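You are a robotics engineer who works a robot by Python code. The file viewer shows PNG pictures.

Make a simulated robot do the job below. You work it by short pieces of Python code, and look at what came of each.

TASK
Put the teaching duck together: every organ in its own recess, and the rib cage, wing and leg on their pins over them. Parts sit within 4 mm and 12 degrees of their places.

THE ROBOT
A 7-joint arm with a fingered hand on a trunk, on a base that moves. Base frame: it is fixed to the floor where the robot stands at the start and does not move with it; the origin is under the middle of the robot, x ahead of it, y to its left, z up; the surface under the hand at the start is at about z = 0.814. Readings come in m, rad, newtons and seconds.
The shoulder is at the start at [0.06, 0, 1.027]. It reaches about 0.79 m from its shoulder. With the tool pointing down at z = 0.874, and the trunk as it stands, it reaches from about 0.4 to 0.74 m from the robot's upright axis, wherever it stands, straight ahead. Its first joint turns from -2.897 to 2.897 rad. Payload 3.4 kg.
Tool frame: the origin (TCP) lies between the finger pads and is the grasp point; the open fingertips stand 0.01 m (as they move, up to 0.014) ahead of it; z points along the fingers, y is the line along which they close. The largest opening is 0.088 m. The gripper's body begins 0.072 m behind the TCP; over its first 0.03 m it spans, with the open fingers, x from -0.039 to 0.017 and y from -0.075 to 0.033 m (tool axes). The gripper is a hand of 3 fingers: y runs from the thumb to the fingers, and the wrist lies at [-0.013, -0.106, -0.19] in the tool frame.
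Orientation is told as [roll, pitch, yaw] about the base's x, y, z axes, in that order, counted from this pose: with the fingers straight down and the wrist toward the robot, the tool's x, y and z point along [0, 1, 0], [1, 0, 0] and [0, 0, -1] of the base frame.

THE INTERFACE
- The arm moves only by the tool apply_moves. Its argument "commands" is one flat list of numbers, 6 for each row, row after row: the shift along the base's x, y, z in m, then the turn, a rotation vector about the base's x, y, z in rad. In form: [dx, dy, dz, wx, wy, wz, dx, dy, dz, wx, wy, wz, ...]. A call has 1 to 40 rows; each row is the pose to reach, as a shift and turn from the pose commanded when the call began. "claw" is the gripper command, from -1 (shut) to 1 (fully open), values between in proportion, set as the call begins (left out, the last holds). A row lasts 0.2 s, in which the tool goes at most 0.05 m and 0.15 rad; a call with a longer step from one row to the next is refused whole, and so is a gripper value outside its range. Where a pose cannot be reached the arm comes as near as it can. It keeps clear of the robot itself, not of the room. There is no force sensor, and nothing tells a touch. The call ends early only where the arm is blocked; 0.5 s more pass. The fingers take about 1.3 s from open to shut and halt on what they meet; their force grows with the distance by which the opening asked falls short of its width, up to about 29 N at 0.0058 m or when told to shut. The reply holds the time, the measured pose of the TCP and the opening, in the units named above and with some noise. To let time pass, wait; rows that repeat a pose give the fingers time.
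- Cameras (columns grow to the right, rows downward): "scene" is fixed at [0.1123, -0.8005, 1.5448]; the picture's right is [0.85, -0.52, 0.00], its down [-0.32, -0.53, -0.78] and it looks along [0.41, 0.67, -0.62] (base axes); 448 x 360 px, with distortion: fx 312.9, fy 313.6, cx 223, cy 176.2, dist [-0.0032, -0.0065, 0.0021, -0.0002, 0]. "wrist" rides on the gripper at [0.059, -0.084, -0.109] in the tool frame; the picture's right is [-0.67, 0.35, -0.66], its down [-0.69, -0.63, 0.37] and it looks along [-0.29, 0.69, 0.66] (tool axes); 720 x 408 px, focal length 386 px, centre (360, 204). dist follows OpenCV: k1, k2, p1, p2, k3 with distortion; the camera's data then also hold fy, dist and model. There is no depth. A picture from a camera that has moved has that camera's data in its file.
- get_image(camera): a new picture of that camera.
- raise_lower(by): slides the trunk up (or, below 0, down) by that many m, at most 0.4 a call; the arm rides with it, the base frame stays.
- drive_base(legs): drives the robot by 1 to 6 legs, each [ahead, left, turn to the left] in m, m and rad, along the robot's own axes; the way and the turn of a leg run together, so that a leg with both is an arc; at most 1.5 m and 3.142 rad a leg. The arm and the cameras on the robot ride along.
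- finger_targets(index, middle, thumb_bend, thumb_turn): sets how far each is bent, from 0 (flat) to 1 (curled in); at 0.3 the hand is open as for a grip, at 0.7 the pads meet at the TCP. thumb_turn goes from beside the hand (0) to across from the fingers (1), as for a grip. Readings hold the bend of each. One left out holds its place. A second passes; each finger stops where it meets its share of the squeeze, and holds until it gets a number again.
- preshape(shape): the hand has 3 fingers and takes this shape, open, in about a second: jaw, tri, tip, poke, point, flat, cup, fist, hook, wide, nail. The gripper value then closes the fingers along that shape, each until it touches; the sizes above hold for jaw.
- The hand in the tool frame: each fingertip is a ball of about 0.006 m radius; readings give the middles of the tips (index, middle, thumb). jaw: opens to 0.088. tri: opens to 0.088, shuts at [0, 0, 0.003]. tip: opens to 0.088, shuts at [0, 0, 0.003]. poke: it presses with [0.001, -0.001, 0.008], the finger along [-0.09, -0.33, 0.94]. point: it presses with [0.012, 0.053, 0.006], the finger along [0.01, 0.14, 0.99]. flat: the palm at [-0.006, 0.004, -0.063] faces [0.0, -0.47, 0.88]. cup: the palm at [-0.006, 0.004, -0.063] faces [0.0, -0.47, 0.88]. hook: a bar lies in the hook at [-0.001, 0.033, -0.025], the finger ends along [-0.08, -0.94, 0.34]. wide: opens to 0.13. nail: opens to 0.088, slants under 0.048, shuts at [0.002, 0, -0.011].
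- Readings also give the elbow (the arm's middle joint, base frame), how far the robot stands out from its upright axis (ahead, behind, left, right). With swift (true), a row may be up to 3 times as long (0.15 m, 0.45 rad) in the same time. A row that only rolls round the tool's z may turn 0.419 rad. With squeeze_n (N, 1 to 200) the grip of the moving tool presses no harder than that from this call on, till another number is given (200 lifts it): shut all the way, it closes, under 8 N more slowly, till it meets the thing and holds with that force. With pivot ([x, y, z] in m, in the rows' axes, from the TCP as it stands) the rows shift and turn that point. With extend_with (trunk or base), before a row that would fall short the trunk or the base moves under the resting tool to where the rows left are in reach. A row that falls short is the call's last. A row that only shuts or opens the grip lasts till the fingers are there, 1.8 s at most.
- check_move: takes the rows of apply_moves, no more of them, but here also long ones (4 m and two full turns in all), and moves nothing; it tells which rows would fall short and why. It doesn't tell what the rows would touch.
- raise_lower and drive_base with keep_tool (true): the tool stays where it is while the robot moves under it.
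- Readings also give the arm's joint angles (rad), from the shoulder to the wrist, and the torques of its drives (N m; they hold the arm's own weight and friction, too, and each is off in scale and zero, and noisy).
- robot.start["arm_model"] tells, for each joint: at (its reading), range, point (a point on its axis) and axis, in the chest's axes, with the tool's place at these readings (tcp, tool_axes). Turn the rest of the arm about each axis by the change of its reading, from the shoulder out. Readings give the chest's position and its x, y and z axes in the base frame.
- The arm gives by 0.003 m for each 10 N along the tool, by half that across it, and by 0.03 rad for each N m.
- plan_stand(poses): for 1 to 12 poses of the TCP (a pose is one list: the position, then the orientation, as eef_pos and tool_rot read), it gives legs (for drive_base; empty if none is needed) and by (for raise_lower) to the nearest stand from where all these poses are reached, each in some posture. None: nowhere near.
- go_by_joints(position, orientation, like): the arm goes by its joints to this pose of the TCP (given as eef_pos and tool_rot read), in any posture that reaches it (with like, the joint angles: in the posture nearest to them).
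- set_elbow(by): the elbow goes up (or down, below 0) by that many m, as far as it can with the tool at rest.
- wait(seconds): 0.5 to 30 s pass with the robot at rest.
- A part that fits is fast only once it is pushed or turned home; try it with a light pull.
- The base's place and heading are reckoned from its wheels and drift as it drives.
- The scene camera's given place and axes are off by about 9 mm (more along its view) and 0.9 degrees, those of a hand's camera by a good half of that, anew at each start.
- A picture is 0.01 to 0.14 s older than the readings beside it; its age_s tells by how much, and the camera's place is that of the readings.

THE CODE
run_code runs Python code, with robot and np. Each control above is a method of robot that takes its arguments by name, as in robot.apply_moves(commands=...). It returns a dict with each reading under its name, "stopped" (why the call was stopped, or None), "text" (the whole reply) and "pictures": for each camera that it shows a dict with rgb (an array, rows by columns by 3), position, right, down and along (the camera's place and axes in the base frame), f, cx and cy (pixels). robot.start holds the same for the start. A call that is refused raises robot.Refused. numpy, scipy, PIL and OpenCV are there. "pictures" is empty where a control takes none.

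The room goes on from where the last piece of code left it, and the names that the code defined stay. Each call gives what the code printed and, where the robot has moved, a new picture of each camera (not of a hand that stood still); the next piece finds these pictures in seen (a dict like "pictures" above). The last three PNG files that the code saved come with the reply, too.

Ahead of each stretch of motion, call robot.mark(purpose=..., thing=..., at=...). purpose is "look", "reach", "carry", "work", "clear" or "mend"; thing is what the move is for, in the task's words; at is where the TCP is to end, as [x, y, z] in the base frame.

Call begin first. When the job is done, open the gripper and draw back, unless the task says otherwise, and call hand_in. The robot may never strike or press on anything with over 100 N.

Request:
begin()

```text
The code runs in /workdir/runs/start0.
time: 0.0
eef_pos: [0.4051, 0.2296, 1.0573]
tool_rot: [0.0, 0.0, 0.0]
width: 0.0875
shape: jaw
bend: [0.3, 0.3, 0.3, 0.97]
fingertips: [[0.0051, 0.0495, 0.0024], [-0.0093, 0.0505, 0.0029], [-0.0001, -0.0504, 0.0011]]
joint angles: [-0.81, -0.082, -0.07, 1.899, -0.552, 0.895, 0.995]
joint torques: [-0.33, -5.23, -0.26, -7.14, -0.22, -0.23, 0.09]
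elbow: [0.0735, 0.009, 1.2878]
trunk travel left (down, up): [-0.5, 0.09]
robot x, y, heading: [-0.001, -0.0021, -0.001]
stands out: [0.468, 0.245, 0.307, 0.236]
chest position: [-0.0004, 0.0008, 1.0266]
chest axes: [[1.0, 0.0, 0.0006], [0.0, 1.0, -0.0008], [-0.0006, 0.0008, 1.0]]
at 0 s; pictures: scene, wrist
```

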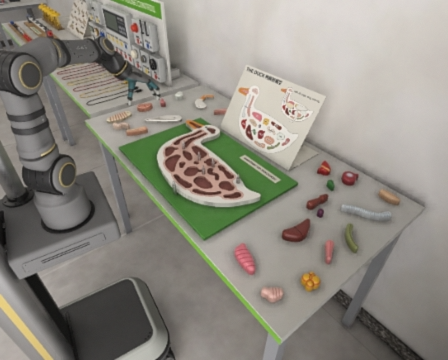

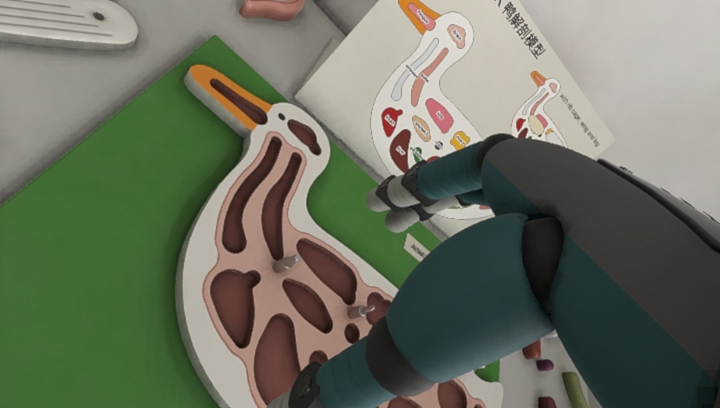

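```python
import numpy as np, cv2, json
from PIL import Image
s=robot.start
print({k:v for k,v in s.items() if k not in('pictures','text')})
for k,p in s['pictures'].items():
    print(k,{a:b for a,b in p.items() if a!='rgb'})
im=s['pictures']['scene']['rgb']
Image.fromarray(im).resize((448*4,360*4),Image.LANCZOS).save('s.png')
im=s['pictures']['wrist']['rgb']
Image.fromarray(im).resize((720*2,408*2),Image.LANCZOS).save('w.png')
import os;print(os.getcwd(),os.listdir('.'))
```

```text
{'stopped': None, 'time': 0.0, 'eef_pos': [0.4051, 0.2296, 1.0573], 'tool_rot': [0.0, 0.0, 0.0], 'width': 0.0875, 'shape': 'jaw', 'bend': [0.3, 0.3, 0.3, 0.97], 'fingertips': [[0.0051, 0.0495, 0.0024], [-0.0093, 0.0505, 0.0029], [-0.0001, -0.0504, 0.0011]], 'joint angles': [-0.81, -0.082, -0.07, 1.899, -0.552, 0.895, 0.995], 'joint torques': [-0.33, -5.23, -0.26, -7.14, -0.22, -0.23, 0.09], 'elbow': [0.0735, 0.009, 1.2878], 'trunk travel left (down, up)': [-0.5, 0.09], 'robot x, y, heading': [-0.001, -0.0021, -0.001], 'stands out': [0.468, 0.245, 0.307, 0.236], 'chest position': [-0.0004, 0.0008, 1.0266], 'chest axes': [[1.0, 0.0, 0.0006], [0.0, 1.0, -0.0008], [-0.0006, 0.0008, 1.0]], 'arm_model': {'at': [-0.81018, -0.08186, -0.07034, 1.89822, -0.55187, 0.8957, 0.99414], 'range': [[-2.86234, 2.86234], [-1.46608, 2.05949], [-2.56563, 2.56563], [0.03491, 2.56563], [-2.86234, 2.86234], [-2.00713, 2.00713], [-3.00197, 3.00197]], 'point': [[0.0605, -0.0007, -0.1532], [0.0606, -0.0008, 0.0003], [0.0562, -0.0055, 0.0782], [0.0713, 0.0065, 0.2626], [0.1486, 0.0771, 0.2717], [0.2997, 0.2155, 0.2203], [0.3417, 0.2157, 0.1644]], 'axis': [[-0.0006, 0.0008, -1.0], [-0.7244, 0.6894, 0.001], [-0.0559, -0.0601, 0.9966], [-0.6744, 0.7383, 0.0067], [0.7151, 0.6554, -0.2431], [-0.6707, 0.5453, -0.5028], [0.6007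, 0.0016, -0.7995]], 'slides': [False, False, False, False, False, False, False], 'tcp': [0.4053, 0.2286, 0.0304], 'tool_axes': [[-0.0009, 1.0, 0.0013], [1.0, 0.0009, -0.0014], [-0.0014, 0.0013, -1.0]]}}
scene {'position': array([ 0.1123, -0.8005,  1.5448]), 'right': array([ 0.853, -0.522,  0.   ]), 'down': array([-0.3242, -0.5299, -0.7837]), 'along': array([ 0.409 ,  0.6684, -0.6212]), 'f': 312.9, 'cx': 223.0, 'cy': 176.2, 'fy': 313.6, 'dist': array([-0.0032, -0.0065,  0.0021, -0.0002,  0.    ]), 'model': 'radial', 'age_s': 0.04}
wrist {'position': array([0.3188, 0.2902, 1.166 ]), 'right': array([ 0.3485, -0.6692,  0.6562]), 'down': array([-0.6296, -0.6858, -0.3652]), 'along': array([ 0.6944, -0.2859, -0.6603]), 'f': 386.3, 'cx': 360.0, 'cy': 204.0, 'age_s': 0.039}
/workdir/runs/start0 ['now.json', '.link', '.new', '.mark', 's.png', 'w.png', '.shown', 'printed.txt', 'pics']
at 0 s; pictures: s.png, w.png
```

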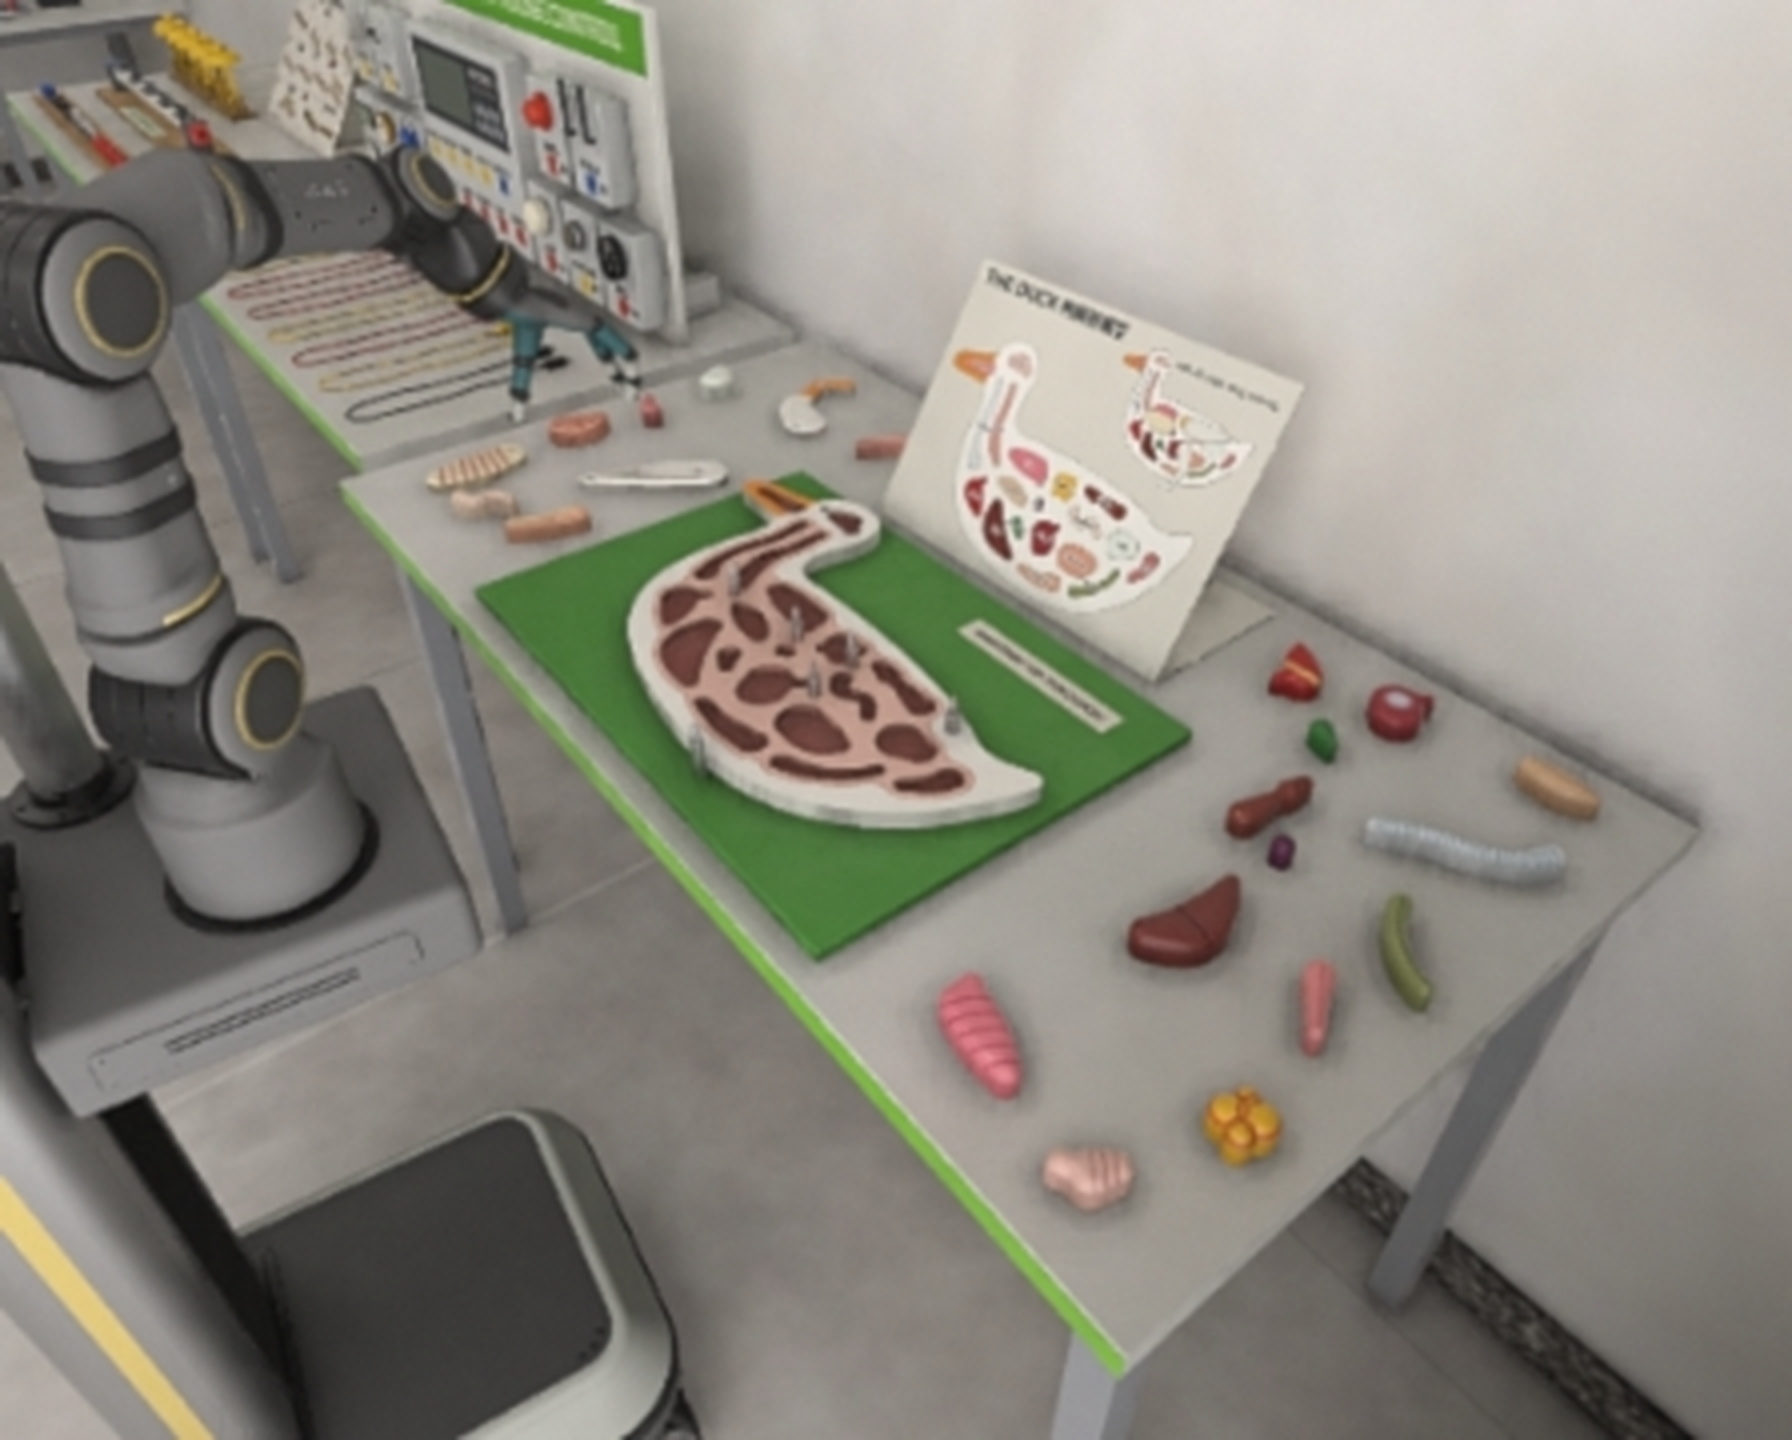

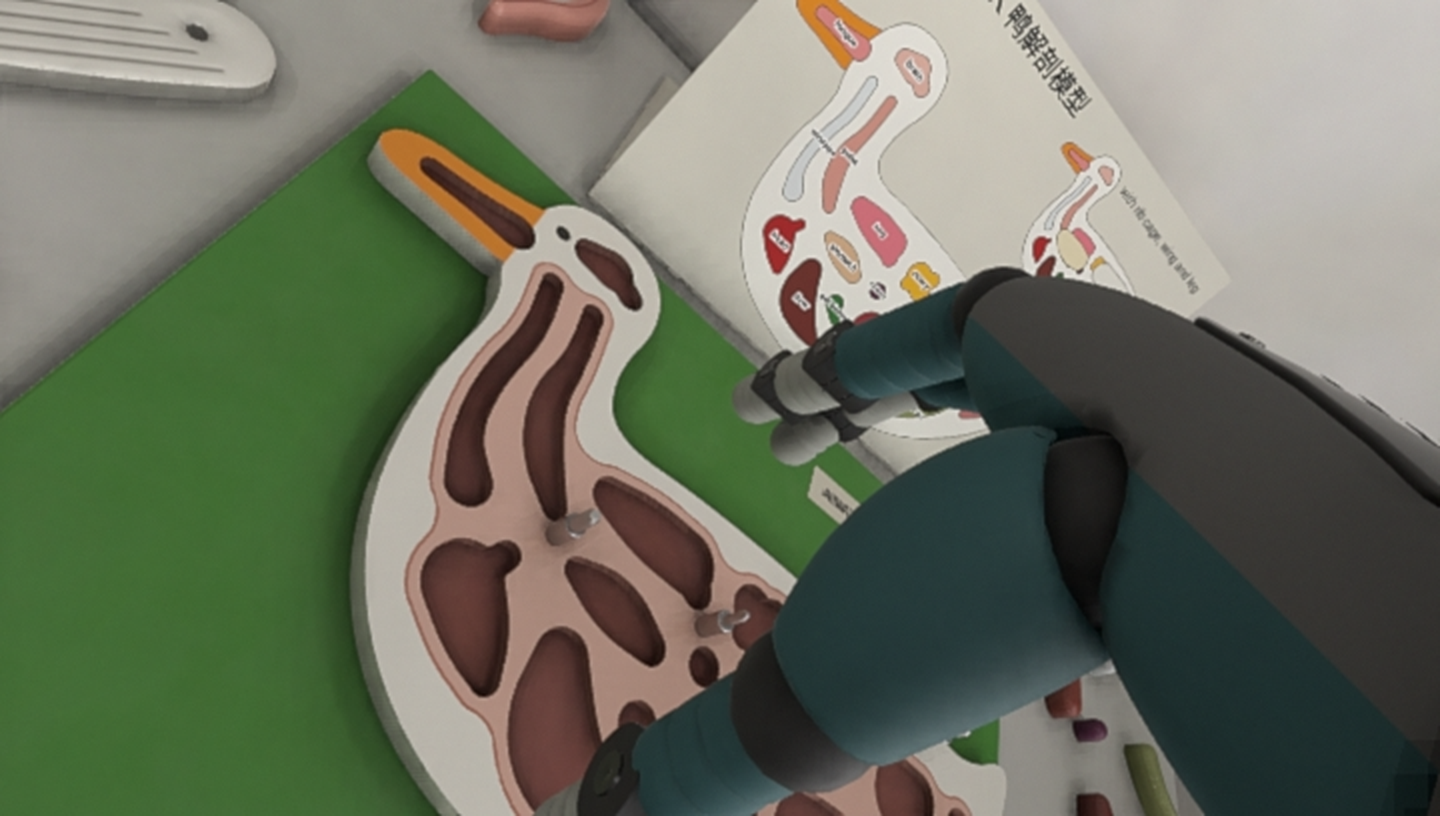

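```python
import time,datetime
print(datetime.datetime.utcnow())
from scipy.spatial.transform import Rotation as Rot
def getim(c):
    r=robot.get_image(camera=c); return r['pictures'][c],r
ims=[]
for i in range(12):
    p,r=getim('scene'); ims.append(p['rgb'].astype(float))
SC0=dict(p); SC0['rgb']=np.mean(ims,0).astype(np.uint8)
print(np.std(ims,0).mean(), r['time'])
def proj(c,P):
    P=np.asarray(P,float); d=P-c['position']
    x=d@c['right'];y=d@c['down'];z=d@c['along']
    x=x/z;y=y/z
    if 'dist' in c:
        k1,k2,p1,p2,k3=c['dist'];r2=x*x+y*y
        f=1+k1*r2+k2*r2*r2+k3*r2**3
        x,y=x*f+2*p1*x*y+p2*(r2+2*x*x), y*f+p1*(r2+2*y*y)+2*p2*x*y
    return np.stack([c['f']*x+c['cx'],c.get('fy',c['f'])*y+c['cy']],-1)
def ray(c,uv):
    uv=np.asarray(uv,float)
    x=(uv[...,0]-c['cx'])/c['f'];y=(uv[...,1]-c['cy'])/c.get('fy',c['f'])
    if 'dist' in c:
        k1,k2,p1,p2,k3=c['dist'];x0,y0=x,y
        for i in range(5):
            r2=x*x+y*y;f=1+k1*r2+k2*r2*r2+k3*r2**3
            x,y=(x0-2*p1*x*y-p2*(r2+2*x*x))/f,(y0-p1*(r2+2*y*y)-2*p2*x*y)/f
    return x[...,None]*c['right']+y[...,None]*c['down']+c['along']
def back(c,uv,z):
    d=ray(c,uv);t=(z-c['position'][2])/d[...,2]
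    return c['position']+t[...,None]*d
def ortho(c,x0,x1,y0,y1,z,res=0.001,grid=None):
    # image: up=+x, left=+y
    xs=np.arange(x1,x0,-res);ys=np.arange(y1,y0,-res)
    X,Y=np.meshgrid(xs,ys,indexing='ij')
    P=np.stack([X,Y,np.full_like(X,z)],-1)
    uv=proj(c,P).astype(np.float32)
    uv[((P-c['position'])@c['along'])<0.01]=-100
    o=cv2.remap(c['rgb'],uv[...,0],uv[...,1],cv2.INTER_CUBIC)
    if grid: o=drawgrid(o,x0,x1,y0,y1,res,grid)
    return o
def drawgrid(o,x0,x1,y0,y1,res,grid):
    o=o.copy();g=o.copy()
    for x in np.arange(np.ceil(x0/grid)*grid,x1,grid):
        v=int(round((x1-x)/res));cv2.line(g,(0,v),(o.shape[1],v),(0,255,255),1)
    for y in np.arange(np.ceil(y0/grid)*grid,y1,grid):
        u=int(round((y1-y)/res));cv2.line(g,(u,0),(u,o.shape[0]),(0,255,255),1)
    o=cv2.addWeighted(o,0.75,g,0.25,0)
    for x in np.arange(np.ceil(x0/grid)*grid,x1,grid):
        v=int(round((x1-x)/res));cv2.putText(o,'%.2f'%x,(0,v-2),0,0.4,(0,0,255),1)
    for y in np.arange(np.ceil(y0/grid)*grid,y1,grid):
        u=int(round((y1-y)/res));cv2.putText(o,'%.2f'%y,(u+2,12),0,0.4,(0,0,255),1)
    return o
def save(a,n): Image.fromarray(np.asarray(a).astype(np.uint8)).save(n)
save(ortho(SC0,0.25,1.0,-0.7,0.8,0.82,0.0008,0.05),'o.png')
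save(cv2.resize(SC0['rgb'][55:175,210:335],None,fx=10,fy=10,interpolation=cv2.INTER_CUBIC),'c.png')
save(cv2.resize(SC0['rgb'][75:145,80:240],None,fx=10,fy=10,interpolation=cv2.INTER_CUBIC),'l.png')
```

```text
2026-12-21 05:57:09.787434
Traceback (most recent call last):
  File "code2", line 10, in <module>
    print(np.std(ims,0).mean(), r['time'])
                                ~^^^^^^^^
KeyError: 'time'
at 0 s; pictures: none, as the robot has not moved
```

```python
print(r.keys(), r['text'],np.std(ims,0).mean())
def proj(c,P):
    P=np.asarray(P,float); d=P-c['position']
    x=d@c['right'];y=d@c['down'];z=d@c['along']
    x=x/z;y=y/z
    if 'dist' in c:
        k1,k2,p1,p2,k3=c['dist'];r2=x*x+y*y
        f=1+k1*r2+k2*r2*r2+k3*r2**3
        x,y=x*f+2*p1*x*y+p2*(r2+2*x*x), y*f+p1*(r2+2*y*y)+2*p2*x*y
    return np.stack([c['f']*x+c['cx'],c.get('fy',c['f'])*y+c['cy']],-1)
def ray(c,uv):
    uv=np.asarray(uv,float)
    x=(uv[...,0]-c['cx'])/c['f'];y=(uv[...,1]-c['cy'])/c.get('fy',c['f'])
    if 'dist' in c:
        k1,k2,p1,p2,k3=c['dist'];x0,y0=x,y
        for i in range(5):
            r2=x*x+y*y;f=1+k1*r2+k2*r2*r2+k3*r2**3
            x,y=(x0-2*p1*x*y-p2*(r2+2*x*x))/f,(y0-p1*(r2+2*y*y)-2*p2*x*y)/f
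    return np.asarray(x)[...,None]*c['right']+np.asarray(y)[...,None]*c['down']+c['along']
def back(c,uv,z):
    d=ray(c,uv);t=(z-c['position'][2])/d[...,2]
    return c['position']+np.asarray(t)[...,None]*d
def ortho(c,x0,x1,y0,y1,z,res=0.001,grid=None):
    # image: up=+x, left=+y
    xs=x1-np.arange(int(round((x1-x0)/res)))*res;ys=y1-np.arange(int(round((y1-y0)/res)))*res
    X,Y=np.meshgrid(xs,ys,indexing='ij')
    P=np.stack([X,Y,np.full_like(X,z)],-1)
    uv=proj(c,P).astype(np.float32)
    uv[((P-c['position'])@c['along'])<0.01]=-100
    o=cv2.remap(c['rgb'],uv[...,0],uv[...,1],cv2.INTER_CUBIC)
    if grid: o=drawgrid(o,x0,x1,y0,y1,res,grid)
    return o
def drawgrid(o,x0,x1,y0,y1,res,grid):
    o=o.copy();g=o.copy()
    for x in np.arange(np.ceil(x0/grid)*grid,x1,grid):
        v=int(round((x1-x)/res));cv2.line(g,(0,v),(o.shape[1],v),(0,255,255),1)
    for y in np.arange(np.ceil(y0/grid)*grid,y1,grid):
        u=int(round((y1-y)/res));cv2.line(g,(u,0),(u,o.shape[0]),(0,255,255),1)
    o=cv2.addWeighted(o,0.75,g,0.25,0)
    for x in np.arange(np.ceil(x0/grid)*grid,x1,grid):
        v=int(round((x1-x)/res));cv2.putText(o,'%.2f'%x,(0,v-2),0,0.4,(0,0,255),1)
    for y in np.arange(np.ceil(y0/grid)*grid,y1,grid):
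        u=int(round((y1-y)/res));cv2.putText(o,'%.2f'%y,(u+2,12),0,0.4,(0,0,255),1)
    return o
def save(a,n): Image.fromarray(np.asarray(a).astype(np.uint8)).save(n)
save(ortho(SC0,0.25,1.0,-0.7,0.8,0.82,0.0008,0.05),'o.png')
save(cv2.resize(SC0['rgb'][55:175,210:335],None,fx=10,fy=10,interpolation=cv2.INTER_CUBIC),'c.png')
save(cv2.resize(SC0['rgb'][75:145,80:240],None,fx=10,fy=10,interpolation=cv2.INTER_CUBIC),'l.png')
```

```text
dict_keys(['stopped', 'text', 'taken', 'pictures']) taken 0.7181365672039917
at 0 s; pictures: o.png, c.png, l.png
```

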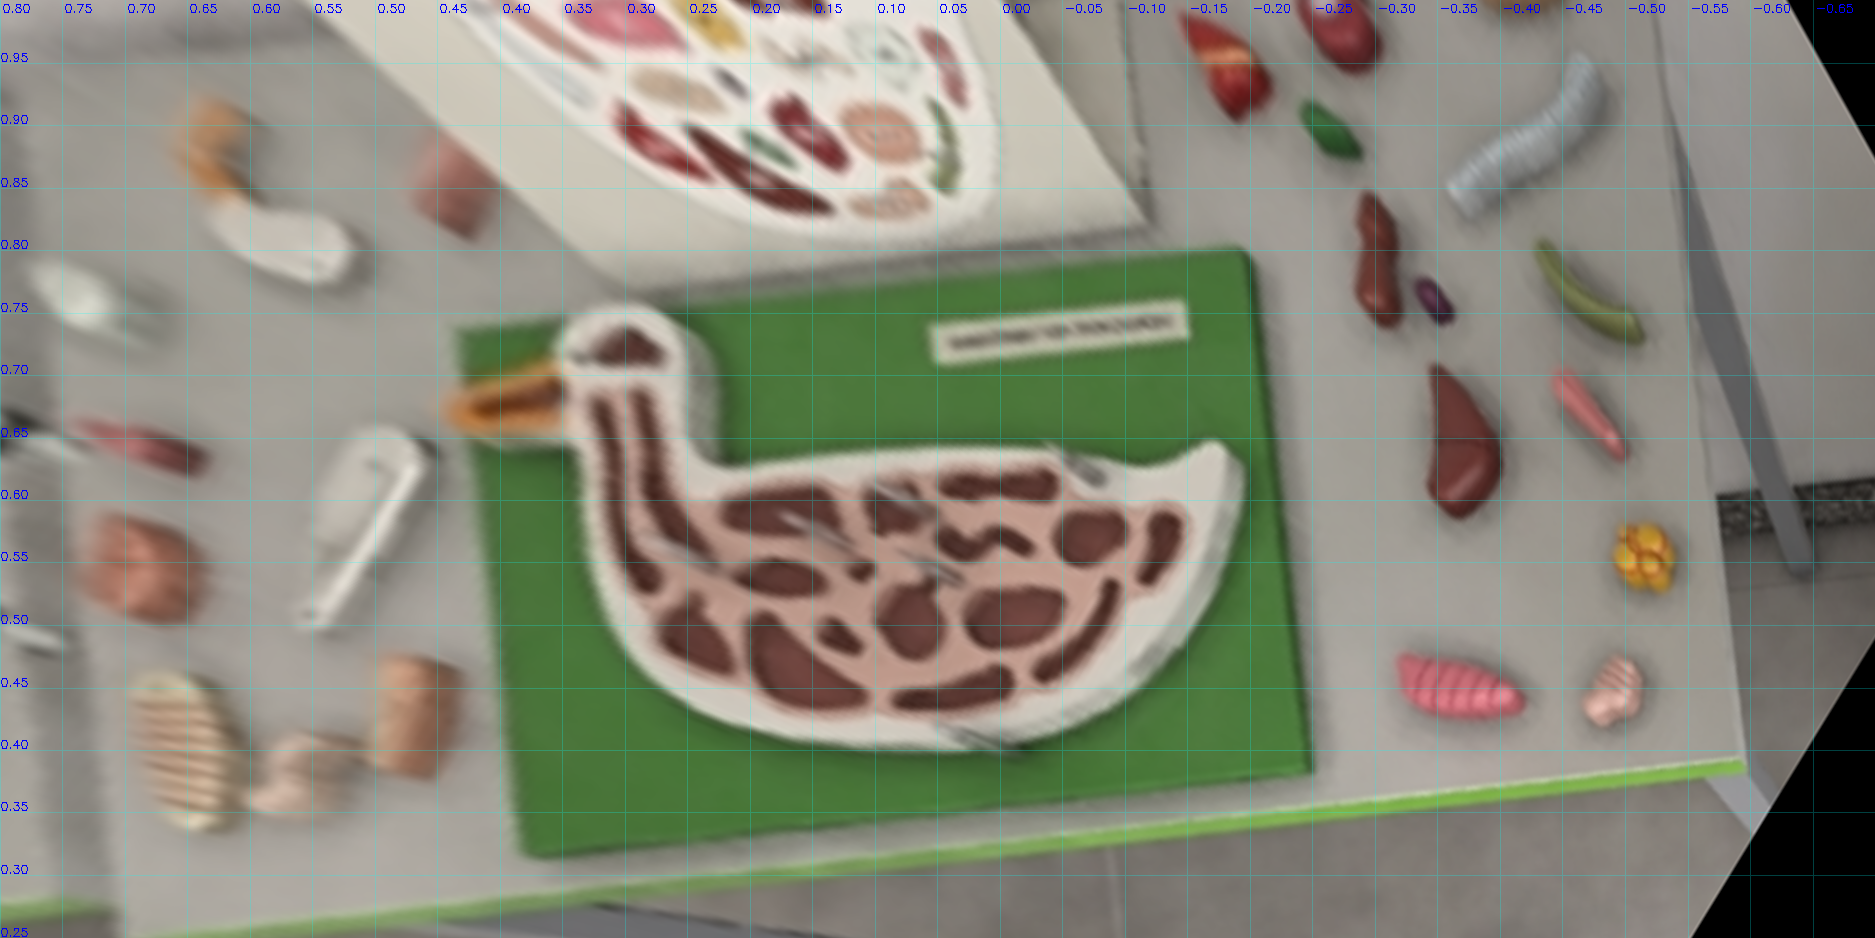

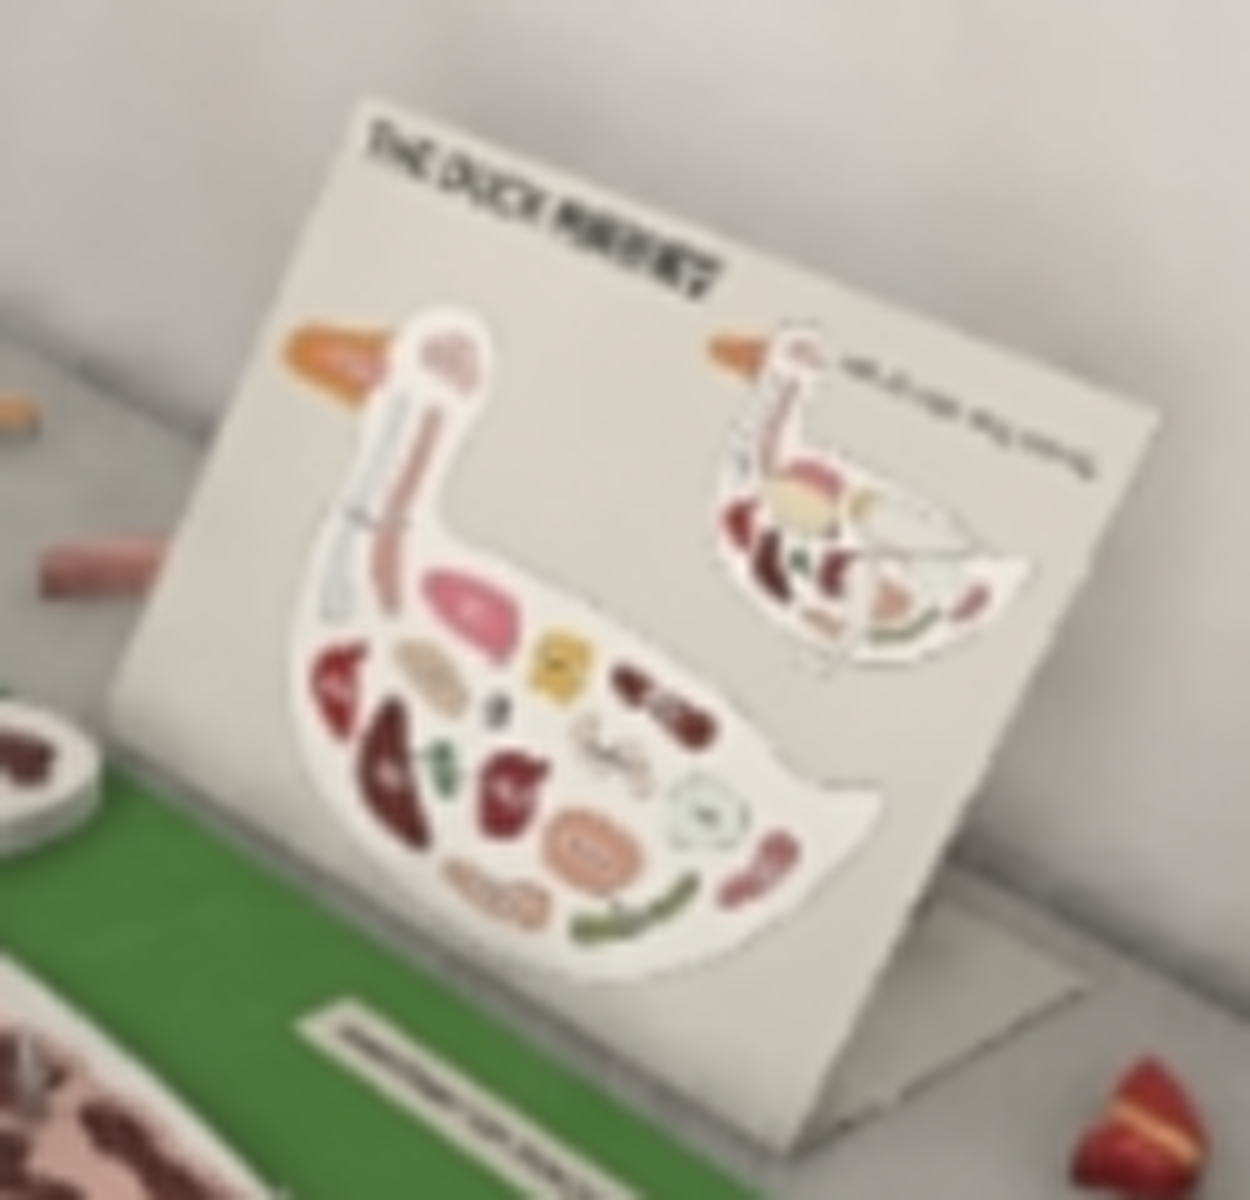

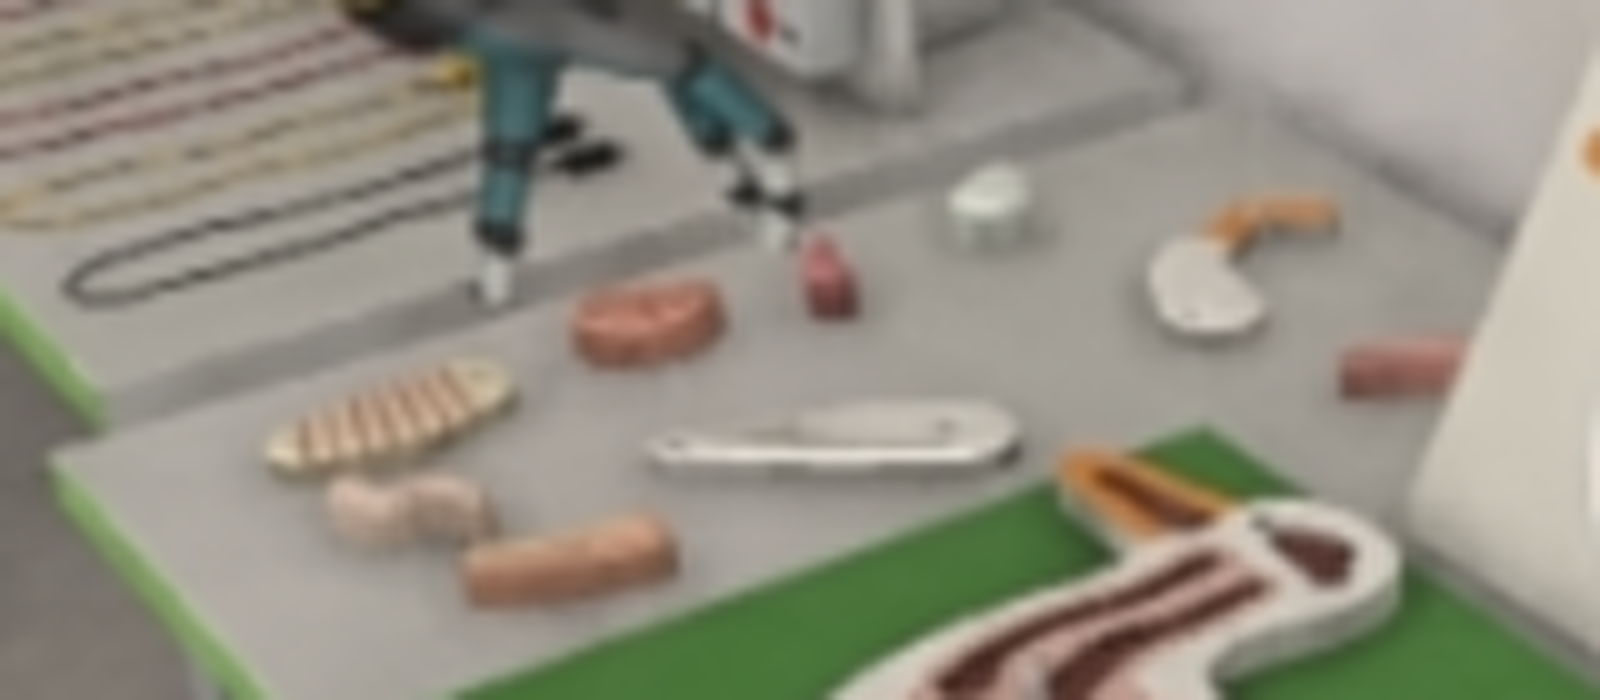

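```python
ims=[]
for i in range(8):
    p,r=getim('wrist'); ims.append(p['rgb'].astype(float))
W0=dict(p);W0['rgb']=np.mean(ims,0).astype(np.uint8)
print({a:b for a,b in p.items() if a!='rgb'})
def tri(obs):
    A=np.zeros((3,3));b=np.zeros(3)
    for c,uv in obs:
        d=ray(c,np.array(uv,float));d/=np.linalg.norm(d);M=np.eye(3)-np.outer(d,d);A+=M;b+=M@c['position']
    P=np.linalg.solve(A,b)
    return P,[np.round(proj(c,P)-uv,1) for c,uv in obs]
f4=lambda u,v:((u+.5)/4-.5,(v+.5)/4-.5)
f2=lambda u,v:((u+.5)/2-.5,(v+.5)/2-.5)
print('board corner',tri([(SC0,f4(803,472)),(W0,f2(430,70))]))
print('eye',tri([(SC0,f4(824,508)),(W0,f2(563,233))]))
print('heart',tri([(SC0,f4(680,605)),(W0,f2(468,605))]))
print('chart corner',tri([(SC0,f4(884,500)),(W0,f2(590,192))]))
print('chart top corner',tri([(SC0,f4(1303,386)),(W0,f2(1230,282))]))
for z in (0.66,0.70,0.74,0.78):
    print(z,[np.round(back(SC0,np.array(f4(*q)),z),3) for q in [(372,686),(472,905),(35,1045),(272,850)]])
for q in [(343,487),(1122,1358),(1700,825),(800,340)]: print('table',back(SC0,np.array(f4(*q)),0.81))
for q in [(520,1110),(660,1330),(240,1235)]: print('base',[np.round(back(SC0,np.array(f4(*q)),z),3) for z in (0.2,0.25,0.3)])
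for q in [(515,930),(1385,1300)]: print('leg',back(SC0,np.array(f4(*q)),0.0))
save(cv2.resize(SC0['rgb'][140:360,0:200],None,fx=5,fy=5,interpolation=cv2.INTER_CUBIC),'c.png')
save(cv2.resize(SC0['rgb'][150:310,220:430],None,fx=7,fy=7,interpolation=cv2.INTER_CUBIC),'l.png')
```

```text
{'position': array([0.3188, 0.2902, 1.166 ]), 'right': array([ 0.3485, -0.6692,  0.6562]), 'down': array([-0.6296, -0.6858, -0.3652]), 'along': array([ 0.6944, -0.2859, -0.6603]), 'f': 386.3, 'cx': 360.0, 'cy': 204.0, 'age_s': 0.039}
board corner (array([0.72384982, 0.41792627, 0.8184833 ]), [array([-1. ,  1.8]), array([ 4.8, -6.5])])
eye (array([0.68466017, 0.2942275 , 0.84014318]), [array([-1.2,  1.9]), array([ 5.3, -6.4])])
heart (array([0.46957207, 0.20741329, 0.83924024]), [array([-1.7,  1.2]), array([ 6.7, -7.1])])
chart corner (array([0.76578295, 0.30241969, 0.81735974]), [array([-1.6,  2.9]), array([ 6.9, -8.6])])
chart top corner (array([ 0.97073406, -0.09637519,  1.0678547 ]), [array([-0.5,  2.5]), array([ 4.5, -4.1])])
0.66 [array([0.198, 0.501, 0.66 ]), array([0.196, 0.102, 0.66 ]), array([-0.169,  0.14 ,  0.66 ]), array([0.048, 0.279, 0.66 ])]
0.7 [array([0.194, 0.442, 0.7  ]), array([0.192, 0.062, 0.7  ]), array([-0.156,  0.097,  0.7  ]), array([0.051, 0.231, 0.7  ])]
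0.74 [array([0.19 , 0.383, 0.74 ]), array([0.189, 0.021, 0.74 ]), array([-0.144,  0.055,  0.74 ]), array([0.054, 0.182, 0.74 ])]
0.78 [array([0.186, 0.325, 0.78 ]), array([ 0.185, -0.02 ,  0.78 ]), array([-0.131,  0.012,  0.78 ]), array([0.057, 0.133, 0.78 ])]
table [0.24931647 0.70584663 0.81      ]
table [ 0.3958562  -0.58719931  0.81      ]
table [ 1.09535784 -0.50292402  0.81      ]
table [0.93753795 0.81693156 0.81      ]
base [array([0.19 , 0.207, 0.2  ]), array([0.187, 0.169, 0.25 ]), array([0.184, 0.132, 0.3  ])]
base [array([ 0.231, -0.131,  0.2  ]), array([ 0.227, -0.156,  0.25 ]), array([ 0.222, -0.181,  0.3  ])]
base [array([-0.132,  0.215,  0.2  ]), array([-0.123,  0.177,  0.25 ]), array([-0.114,  0.139,  0.3  ])]
leg [ 3.02073612e-01  6.85728073e-01 -2.22044605e-16]
leg [ 1.03285324 -0.46890219  0.        ]
at 0 s; pictures: c.png, l.png
```

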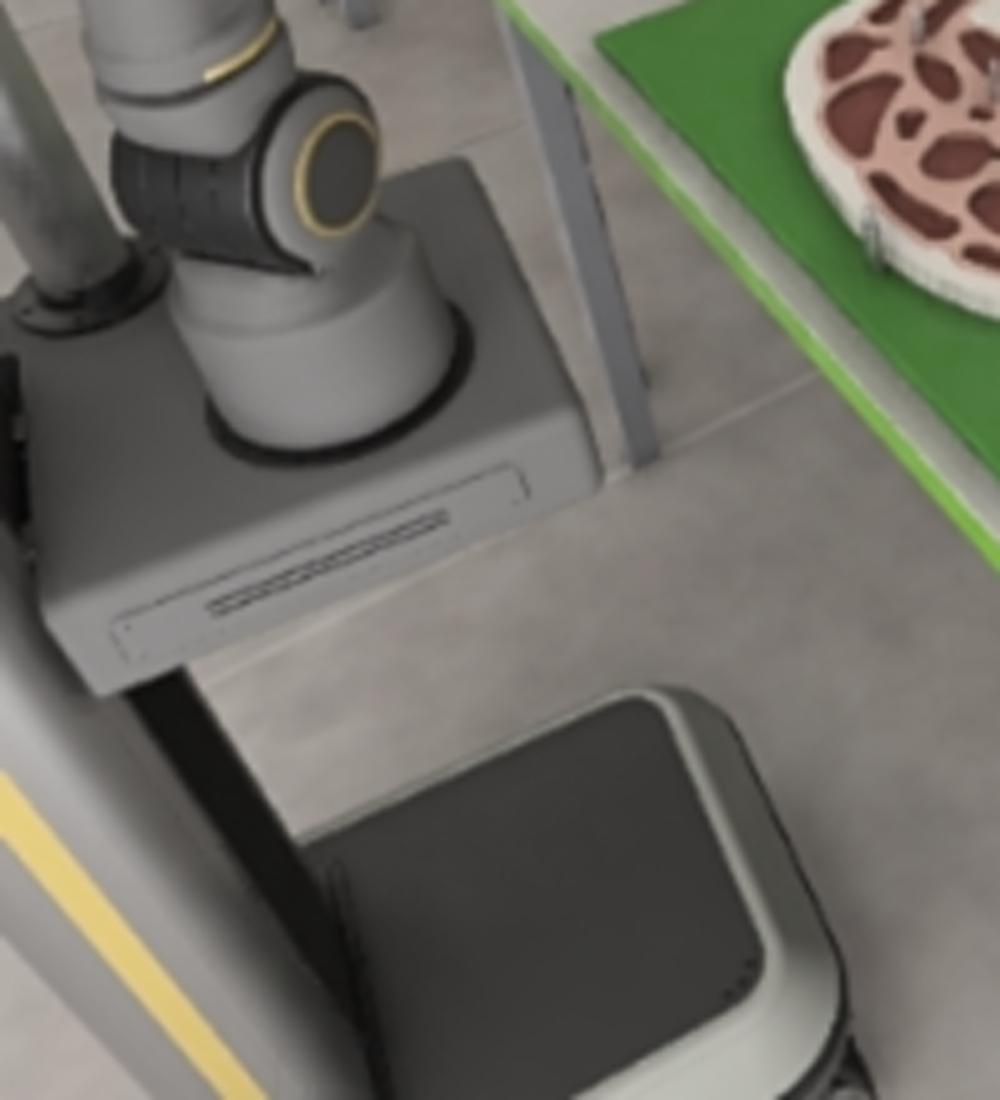

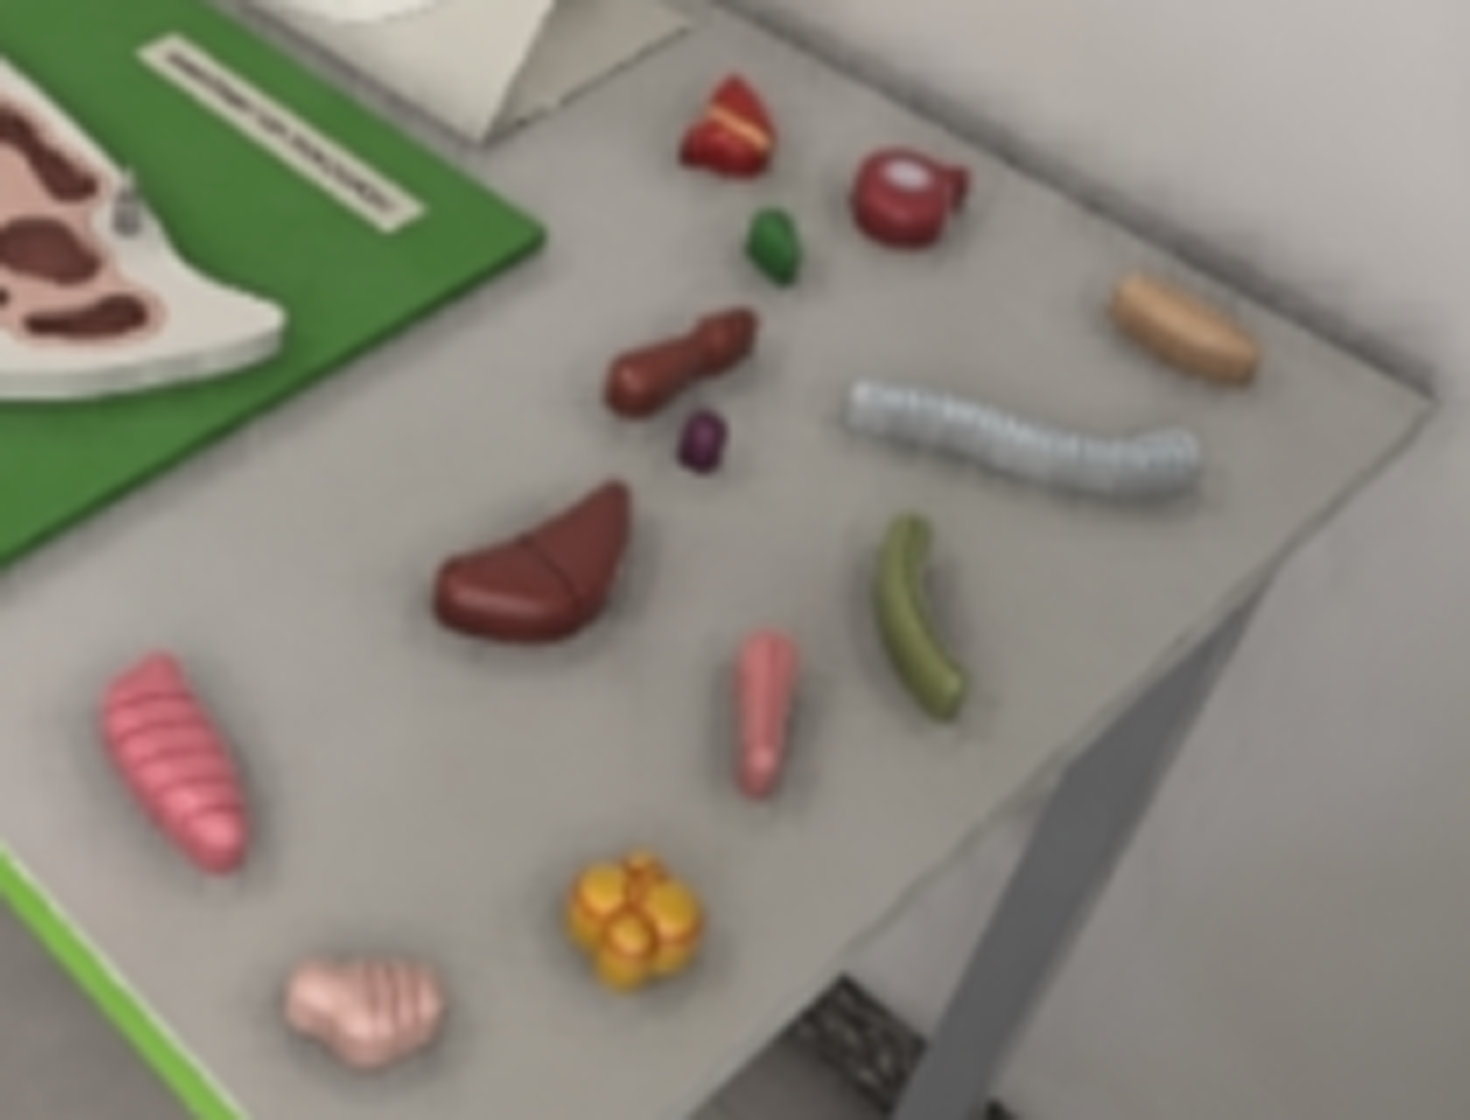

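```python
f5=lambda u,v:np.array([(u+.5)/5-.5,140+(v+.5)/5-.5])
for q in [(468,158),(582,405),(40,600),(335,465)]: print('top',np.round(back(SC0,f5(*q),0.874),3))
for q in [(604,482),(98,695)]: print('bot',[np.round(back(SC0,f5(*q),z),3) for z in (0.78,0.80,0.82)])
AM=robot.start['arm_model']
AQ=np.array(AM['at']);AP=np.array(AM['point']);AA=np.array(AM['axis']);AA/=np.linalg.norm(AA,axis=1)[:,None];AR=np.array(AM['range'])
U,_,Vt=np.linalg.svd(np.array(AM['tool_axes']).T);TR0=U@Vt;TP0=np.array(AM['tcp'])
def rv(a,t):
    K=np.array([[0,-a[2],a[1]],[a[2],0,-a[0]],[-a[1],a[0],0]]);return np.eye(3)+np.sin(t)*K+(1-np.cos(t))*K@K
def fk(q,full=False):
    R=np.eye(3);t=np.zeros(3);ps=[];ax=[]
    for i in range(7):
        ps.append(R@AP[i]+t);ax.append(R@AA[i])
        Ri=rv(AA[i],q[i]-AQ[i]);t=t+R@(AP[i]-Ri@AP[i]);R=R@Ri
    p=R@TP0+t;Rt=R@TR0
    return (p,Rt,np.array(ps),np.array(ax)) if full else (p,Rt)
R0=np.array([[0,1,0],[1,0,0],[0,0,-1.]]).T
def Rrpy(r,p,y): return Rot.from_euler('xyz',[r,p,y]).as_matrix()@R0
def Ryaw(deg): return Rrpy(0,0,np.radians(deg))
def ik(p,R,q,it=60,null=0.15):
    q=np.array(q,float);mid=AR.mean(1);half=(AR[:,1]-AR[:,0])/2
    for k in range(it):
        pc,Rc,ps,ax=fk(q,True)
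        e=np.r_[p-pc,0.25*Rot.from_matrix(R@Rc.T).as_rotvec()]
        J=np.r_[np.cross(ax,pc-ps).T,0.25*ax.T]
        Jp=J.T@np.linalg.inv(J@J.T+1e-4*np.eye(6))
        g=-((q-mid)/half)**5*null*(k<it-10)
        dq=Jp@e+(np.eye(7)-Jp@J)@g
        n=np.abs(dq).max()
        if n>0.3:dq*=0.3/n
        q=np.clip(q+dq,AR[:,0],AR[:,1])
        if n<1e-4:break
    return q,np.linalg.norm(e)
# yaw sweep, continuation from the start posture
for pos in [(0.35,0,0.85),(0.45,0,0.85),(0.52,0,0.85),(0.6,0,0.85)]:
  for tr in (0,0.08):
    P=np.array(pos)-[0,0,1.027+tr];q0,e=ik(P,Ryaw(0),AQ);out=[]
    for sg in (1,-1):
        q=q0.copy();last=None
        for a in range(0,300,10):
            q,e=ik(P,Ryaw(sg*a),q,30)
            if e>0.002:break
            last=sg*a;ql=q.copy()
        out.append((last,np.round(ql,1)))
    print(pos,tr,out)
r=robot.check_move(commands=[0.1,-0.2,-0.15,0,0,0, 0.1,-0.2,-0.15,0,0,1.5, 0.1,-0.2,-0.15,0,0,3.1]);print(r['text'])
r=robot.check_move(commands=[0.1,-0.2,-0.15,0,0,0, 0.1,-0.2,-0.15,0,0,-1.5, 0.1,-0.2,-0.15,0,0,-3.1]);print(r)
```

```text
top [0.179 0.185 0.874]
top [ 0.178 -0.093  0.874]
top [-0.102 -0.082  0.874]
top [ 0.046 -0.066  0.874]
bot [array([ 0.18 , -0.067,  0.78 ]), array([ 0.178, -0.086,  0.8  ]), array([ 0.176, -0.106,  0.82 ])]
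bot [array([-0.109, -0.071,  0.78 ]), array([-0.103, -0.09 ,  0.8  ]), array([-0.097, -0.109,  0.82 ])]
Traceback (most recent call last):
  File "code5", line 43, in <module>
    out.append((last,np.round(ql,1)))
                              ^^
NameError: name 'ql' is not defined
at 0 s; pictures: none, as the robot has not moved
```

```python
print(fk(AQ))
for pos in [(0.3,0,0.85),(0.35,0,0.85),(0.4,0,0.85),(0.45,0,0.85),(0.52,0,0.85),(0.6,0,0.85)]:
  for tr in (0,0.08):
    P=np.array(pos)-[0,0,1.027+tr];q0,e0=ik(P,Ryaw(0),AQ);out=[]
    for sg in (1,-1):
        q=q0.copy();ok=''
        for a in range(0,300,15):
            q,e=ik(P,Ryaw(sg*a),q,30)
            ok+='#' if e<0.002 else '.'
        out.append(ok)
    print(pos,tr,out[1][::-1],out[0],np.round(q0,1))
r=robot.check_move(commands=[0.1,-0.2,-0.15,0,0,0, 0.1,-0.2,-0.15,0,0,1.5, 0.1,-0.2,-0.15,0,0,3.1]);print(r['text'])
r=robot.check_move(commands=[0.1,-0.2,-0.15,0,0,0, 0.1,-0.2,-0.15,0,0,-1.5, 0.1,-0.2,-0.15,0,0,-3.1]);print(r)
```

```text
(array([0.4053, 0.2286, 0.0304]), array([[-8.99087996e-04,  9.99998615e-01, -1.40058188e-03],
       [ 9.99998750e-01,  9.00907990e-04,  1.29936710e-03],
       [ 1.30062710e-03, -1.39941188e-03, -9.99998175e-01]]))
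(0.3, 0, 0.85) 0 ....##########...... .....############... [ 0.1 -1.5 -0.1  2.6  0.   0.8 -0.1]
(0.3, 0, 0.85) 0.08 ............###..... .....#.............. [ 2.9 -1.5 -0.4  2.6 -0.7  2.  -3. ]
(0.35, 0, 0.85) 0 ....############.... ...################# [ 0.3 -0.2  0.2  2.6 -0.9 -0.1  0.9]
(0.35, 0, 0.85) 0.08 ################.... ...################# [ 0.2  0.3  0.1  2.6 -0.  -0.5 -0. ]
(0.4, 0, 0.85) 0 #################### #################### [-0.4  0.  -0.4  2.6 -0.4 -0.1  0.4]
(0.4, 0, 0.85) 0.08 .....############### #################### [-0.6  0.5 -0.6  2.5 -0.5 -0.5  0.6]
(0.45, 0, 0.85) 0 ......############## #################### [-0.1  0.2 -0.2  2.4 -0.8 -0.1  0.8]
(0.45, 0, 0.85) 0.08 ......############## #################### [-0.7  0.7 -0.8  2.3 -0.7 -0.5  1. ]
(0.52, 0, 0.85) 0 ........############ ############........ [ 0.1  0.4  0.1  2.1 -0.2  0.1  0.1]
(0.52, 0, 0.85) 0.08 .......############# #################### [-0.3  0.7 -0.3  2.  -0.7 -0.2  0.8]
(0.6, 0, 0.85) 0 ............######## #######............. [ 0.1  0.6  0.   1.7  0.   0.2 -0. ]
(0.6, 0, 0.85) 0.08 ............######## #######............. [ 0.1  0.8  0.1  1.7 -0.5  0.   0.4]
every row is in reach
fingertips at the last pose, as now bent (base frame): [[0.456, 0.026, 0.905], [0.455, 0.04, 0.904], [0.555, 0.027, 0.906]]
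{'stopped': None, 'text': 'every row is in reach\nfingertips at the last pose, as now bent (base frame): [[0.456, 0.022, 0.905], [0.454, 0.036, 0.904], [0.555, 0.032, 0.906]]', 'every row is in reach': '', 'fingertips at the last pose, as now bent (base frame)': [[0.456, 0.022, 0.905], [0.454, 0.036, 0.904], [0.555, 0.032, 0.906]], 'pictures': {}}
at 0 s; pictures: scene, wrist
```

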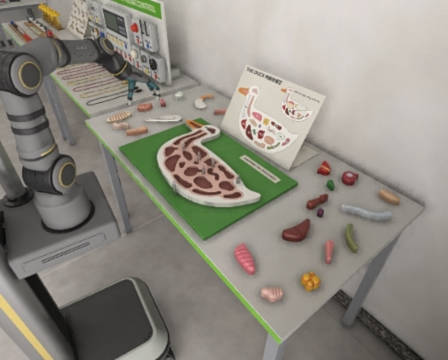

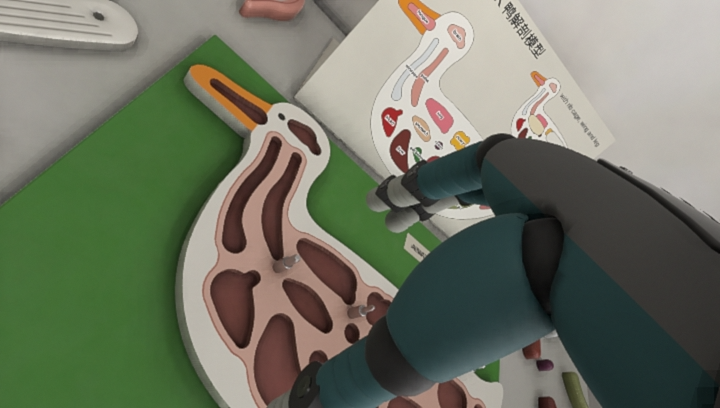

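```python
import pickle
ST=robot.start
CMD={'p':np.array(ST['eef_pos']),'R':R0.copy()}
LAST=dict(ST);LOG=[]
def meas(r=None):
    r=r or LAST
    return np.array(r['eef_pos']),Rrpy(*r['tool_rot'])
# given mount
_p,_R=meas()
MC={'t':_R.T@(W0['position']-_p),'R':_R.T@np.stack([W0['right'],W0['down'],W0['along']],1)}
print(MC)
def camat(p,R,M=None):
    M=M or MC;Rc=R@M['R']
    return {'position':p+R@M['t'],'right':Rc[:,0],'down':Rc[:,1],'along':Rc[:,2],'f':M.get('f',386.3),'cx':360.,'cy':204.}
def rows_through(wps,v=0.04,w=0.13,vend=0.012,blend=0.03):
    """smooth rows from CMD through waypoints [(p,R)], ease in and out"""
    P=[CMD['p']];Rs=[CMD['R']]
    for p,R in wps: P.append(np.array(p,float));Rs.append(R)
    pts=[P[0]];rr=[Rs[0]]
    for i in range(len(P)-1):
        d=Rot.from_matrix(Rs[i+1]@Rs[i].T).as_rotvec()
        n=max(1,int(np.ceil(max(np.linalg.norm(P[i+1]-P[i])/0.002,np.linalg.norm(d)/0.0065))))
        for k in range(1,n+1):
            pts.append(P[i]+(P[i+1]-P[i])*k/n);rr.append(Rot.from_rotvec(d*k/n).as_matrix()@Rs[i])
    pts=np.array(pts);N=len(pts);h=int(blend/0.002)
    sm=np.array([pts[i-min(h,i//2,(N-1-i)//2):i+min(h,i//2,(N-1-i)//2)+1].mean(0) for i in range(N)]) if len(wps)>1 else pts
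    L=(N-1)*0.002;s=0;S=[];k=0
    while s<L-1e-9:
        step=min(v,vend+0.012*k,max(vend*0.7,0.55*(L-s)))
        s=min(L,s+step)
        if L-s<0.002:s=L
        S.append(s);k+=1
    return [(sm[int(round(s/0.002))],rr[int(round(s/0.002))]) for s in S]
def send(rows,check=False,**kw):
    global LAST
    for i in range(0,len(rows),40):
        ch=rows[i:i+40];c=[]
        for p,R in ch: c+=list(p-CMD['p'])+list(Rot.from_matrix(R@CMD['R'].T).as_rotvec())
        c=[float(x) for x in c]
        if check: return robot.check_move(commands=c)['text']
        r=robot.apply_moves(commands=c,**kw);LAST=r;LOG.append({k:v for k,v in r.items() if k!='pictures'})
        CMD['p']=np.array(ch[-1][0]);CMD['R']=ch[-1][1]
        pm,Rm=meas(r);e=pm-CMD['p'];er=Rot.from_matrix(Rm@CMD['R'].T).as_rotvec()
        if r['stopped'] or np.linalg.norm(e)>0.006:
            print('!!',r['text']);raise RuntimeError('move fell short')
    print('t',r['time'],'at',pm,'err mm',np.round(e*1e3,1),'deg',np.round(np.degrees(er),2),'w',r['width'],'q',np.round(r['joint angles'],2))
    return r
def go(wps,v=0.045,vend=0.012,blend=0.03,**kw): return send(rows_through(wps,v=v,vend=vend,blend=blend),**kw)
def chk(wps):
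    c=[]
    for p,R in wps: c+=list(np.array(p)-CMD['p'])+list(Rot.from_matrix(R@CMD['R'].T).as_rotvec())
    return robot.check_move(commands=[float(x) for x in c])['text']
SN={}
def snap(name,n=4):
    ims=[]
    for i in range(n):
        p,_=getim('wrist');ims.append(p['rgb'].astype(np.float32))
    c=dict(p);c['rgb']=np.round(np.mean(ims,0)).astype(np.uint8)
    c['read']={k:v for k,v in LAST.items() if k not in('pictures','text')};c['cmd']=(CMD['p'].copy(),CMD['R'].copy())
    SN[name]=c;pickle.dump(c,open('snap_%s.pkl'%name,'wb'));return c
snap('s0')
hm=np.zeros((408,720),np.uint8)
cv2.fillPoly(hm,[np.array([(262,408),(300,362),(368,332),(392,290),(415,255),(365,195),(420,160),(495,130),(610,158),(720,230),(720,408)])],1)
def preview(p,R):
    c=camat(np.array(p),R);uu,vv=np.meshgrid(np.arange(720.),np.arange(408.))
    P=back(c,np.stack([uu,vv],-1),0.835);uv=proj(SC0,P).astype(np.float32)
    o=cv2.remap(SC0['rgb'],uv[...,0],uv[...,1],cv2.INTER_LINEAR);o[hm>0]//=4;return o
cands=[((0.58,0.25,1.0),20),((0.52,0.08,1.0),0),((0.56,-0.02,1.0),-35),((0.56,-0.14,1.0),-10),((0.55,-0.3,1.0),-40),((0.5,-0.3,1.0),-90)]
o=[cv2.resize(preview(p,Ryaw(a)),None,fx=.7,fy=.7) for p,a in cands]
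save(np.vstack([np.hstack(o[:3]),np.hstack(o[3:])]),'o.png')
```

```text
{'t': array([ 0.0606, -0.0863, -0.1087]), 'R': array([[-0.6692, -0.6858, -0.2859],
       [ 0.3485, -0.6296,  0.6944],
       [-0.6562,  0.3652,  0.6603]])}
at 0 s; pictures: o.png
```

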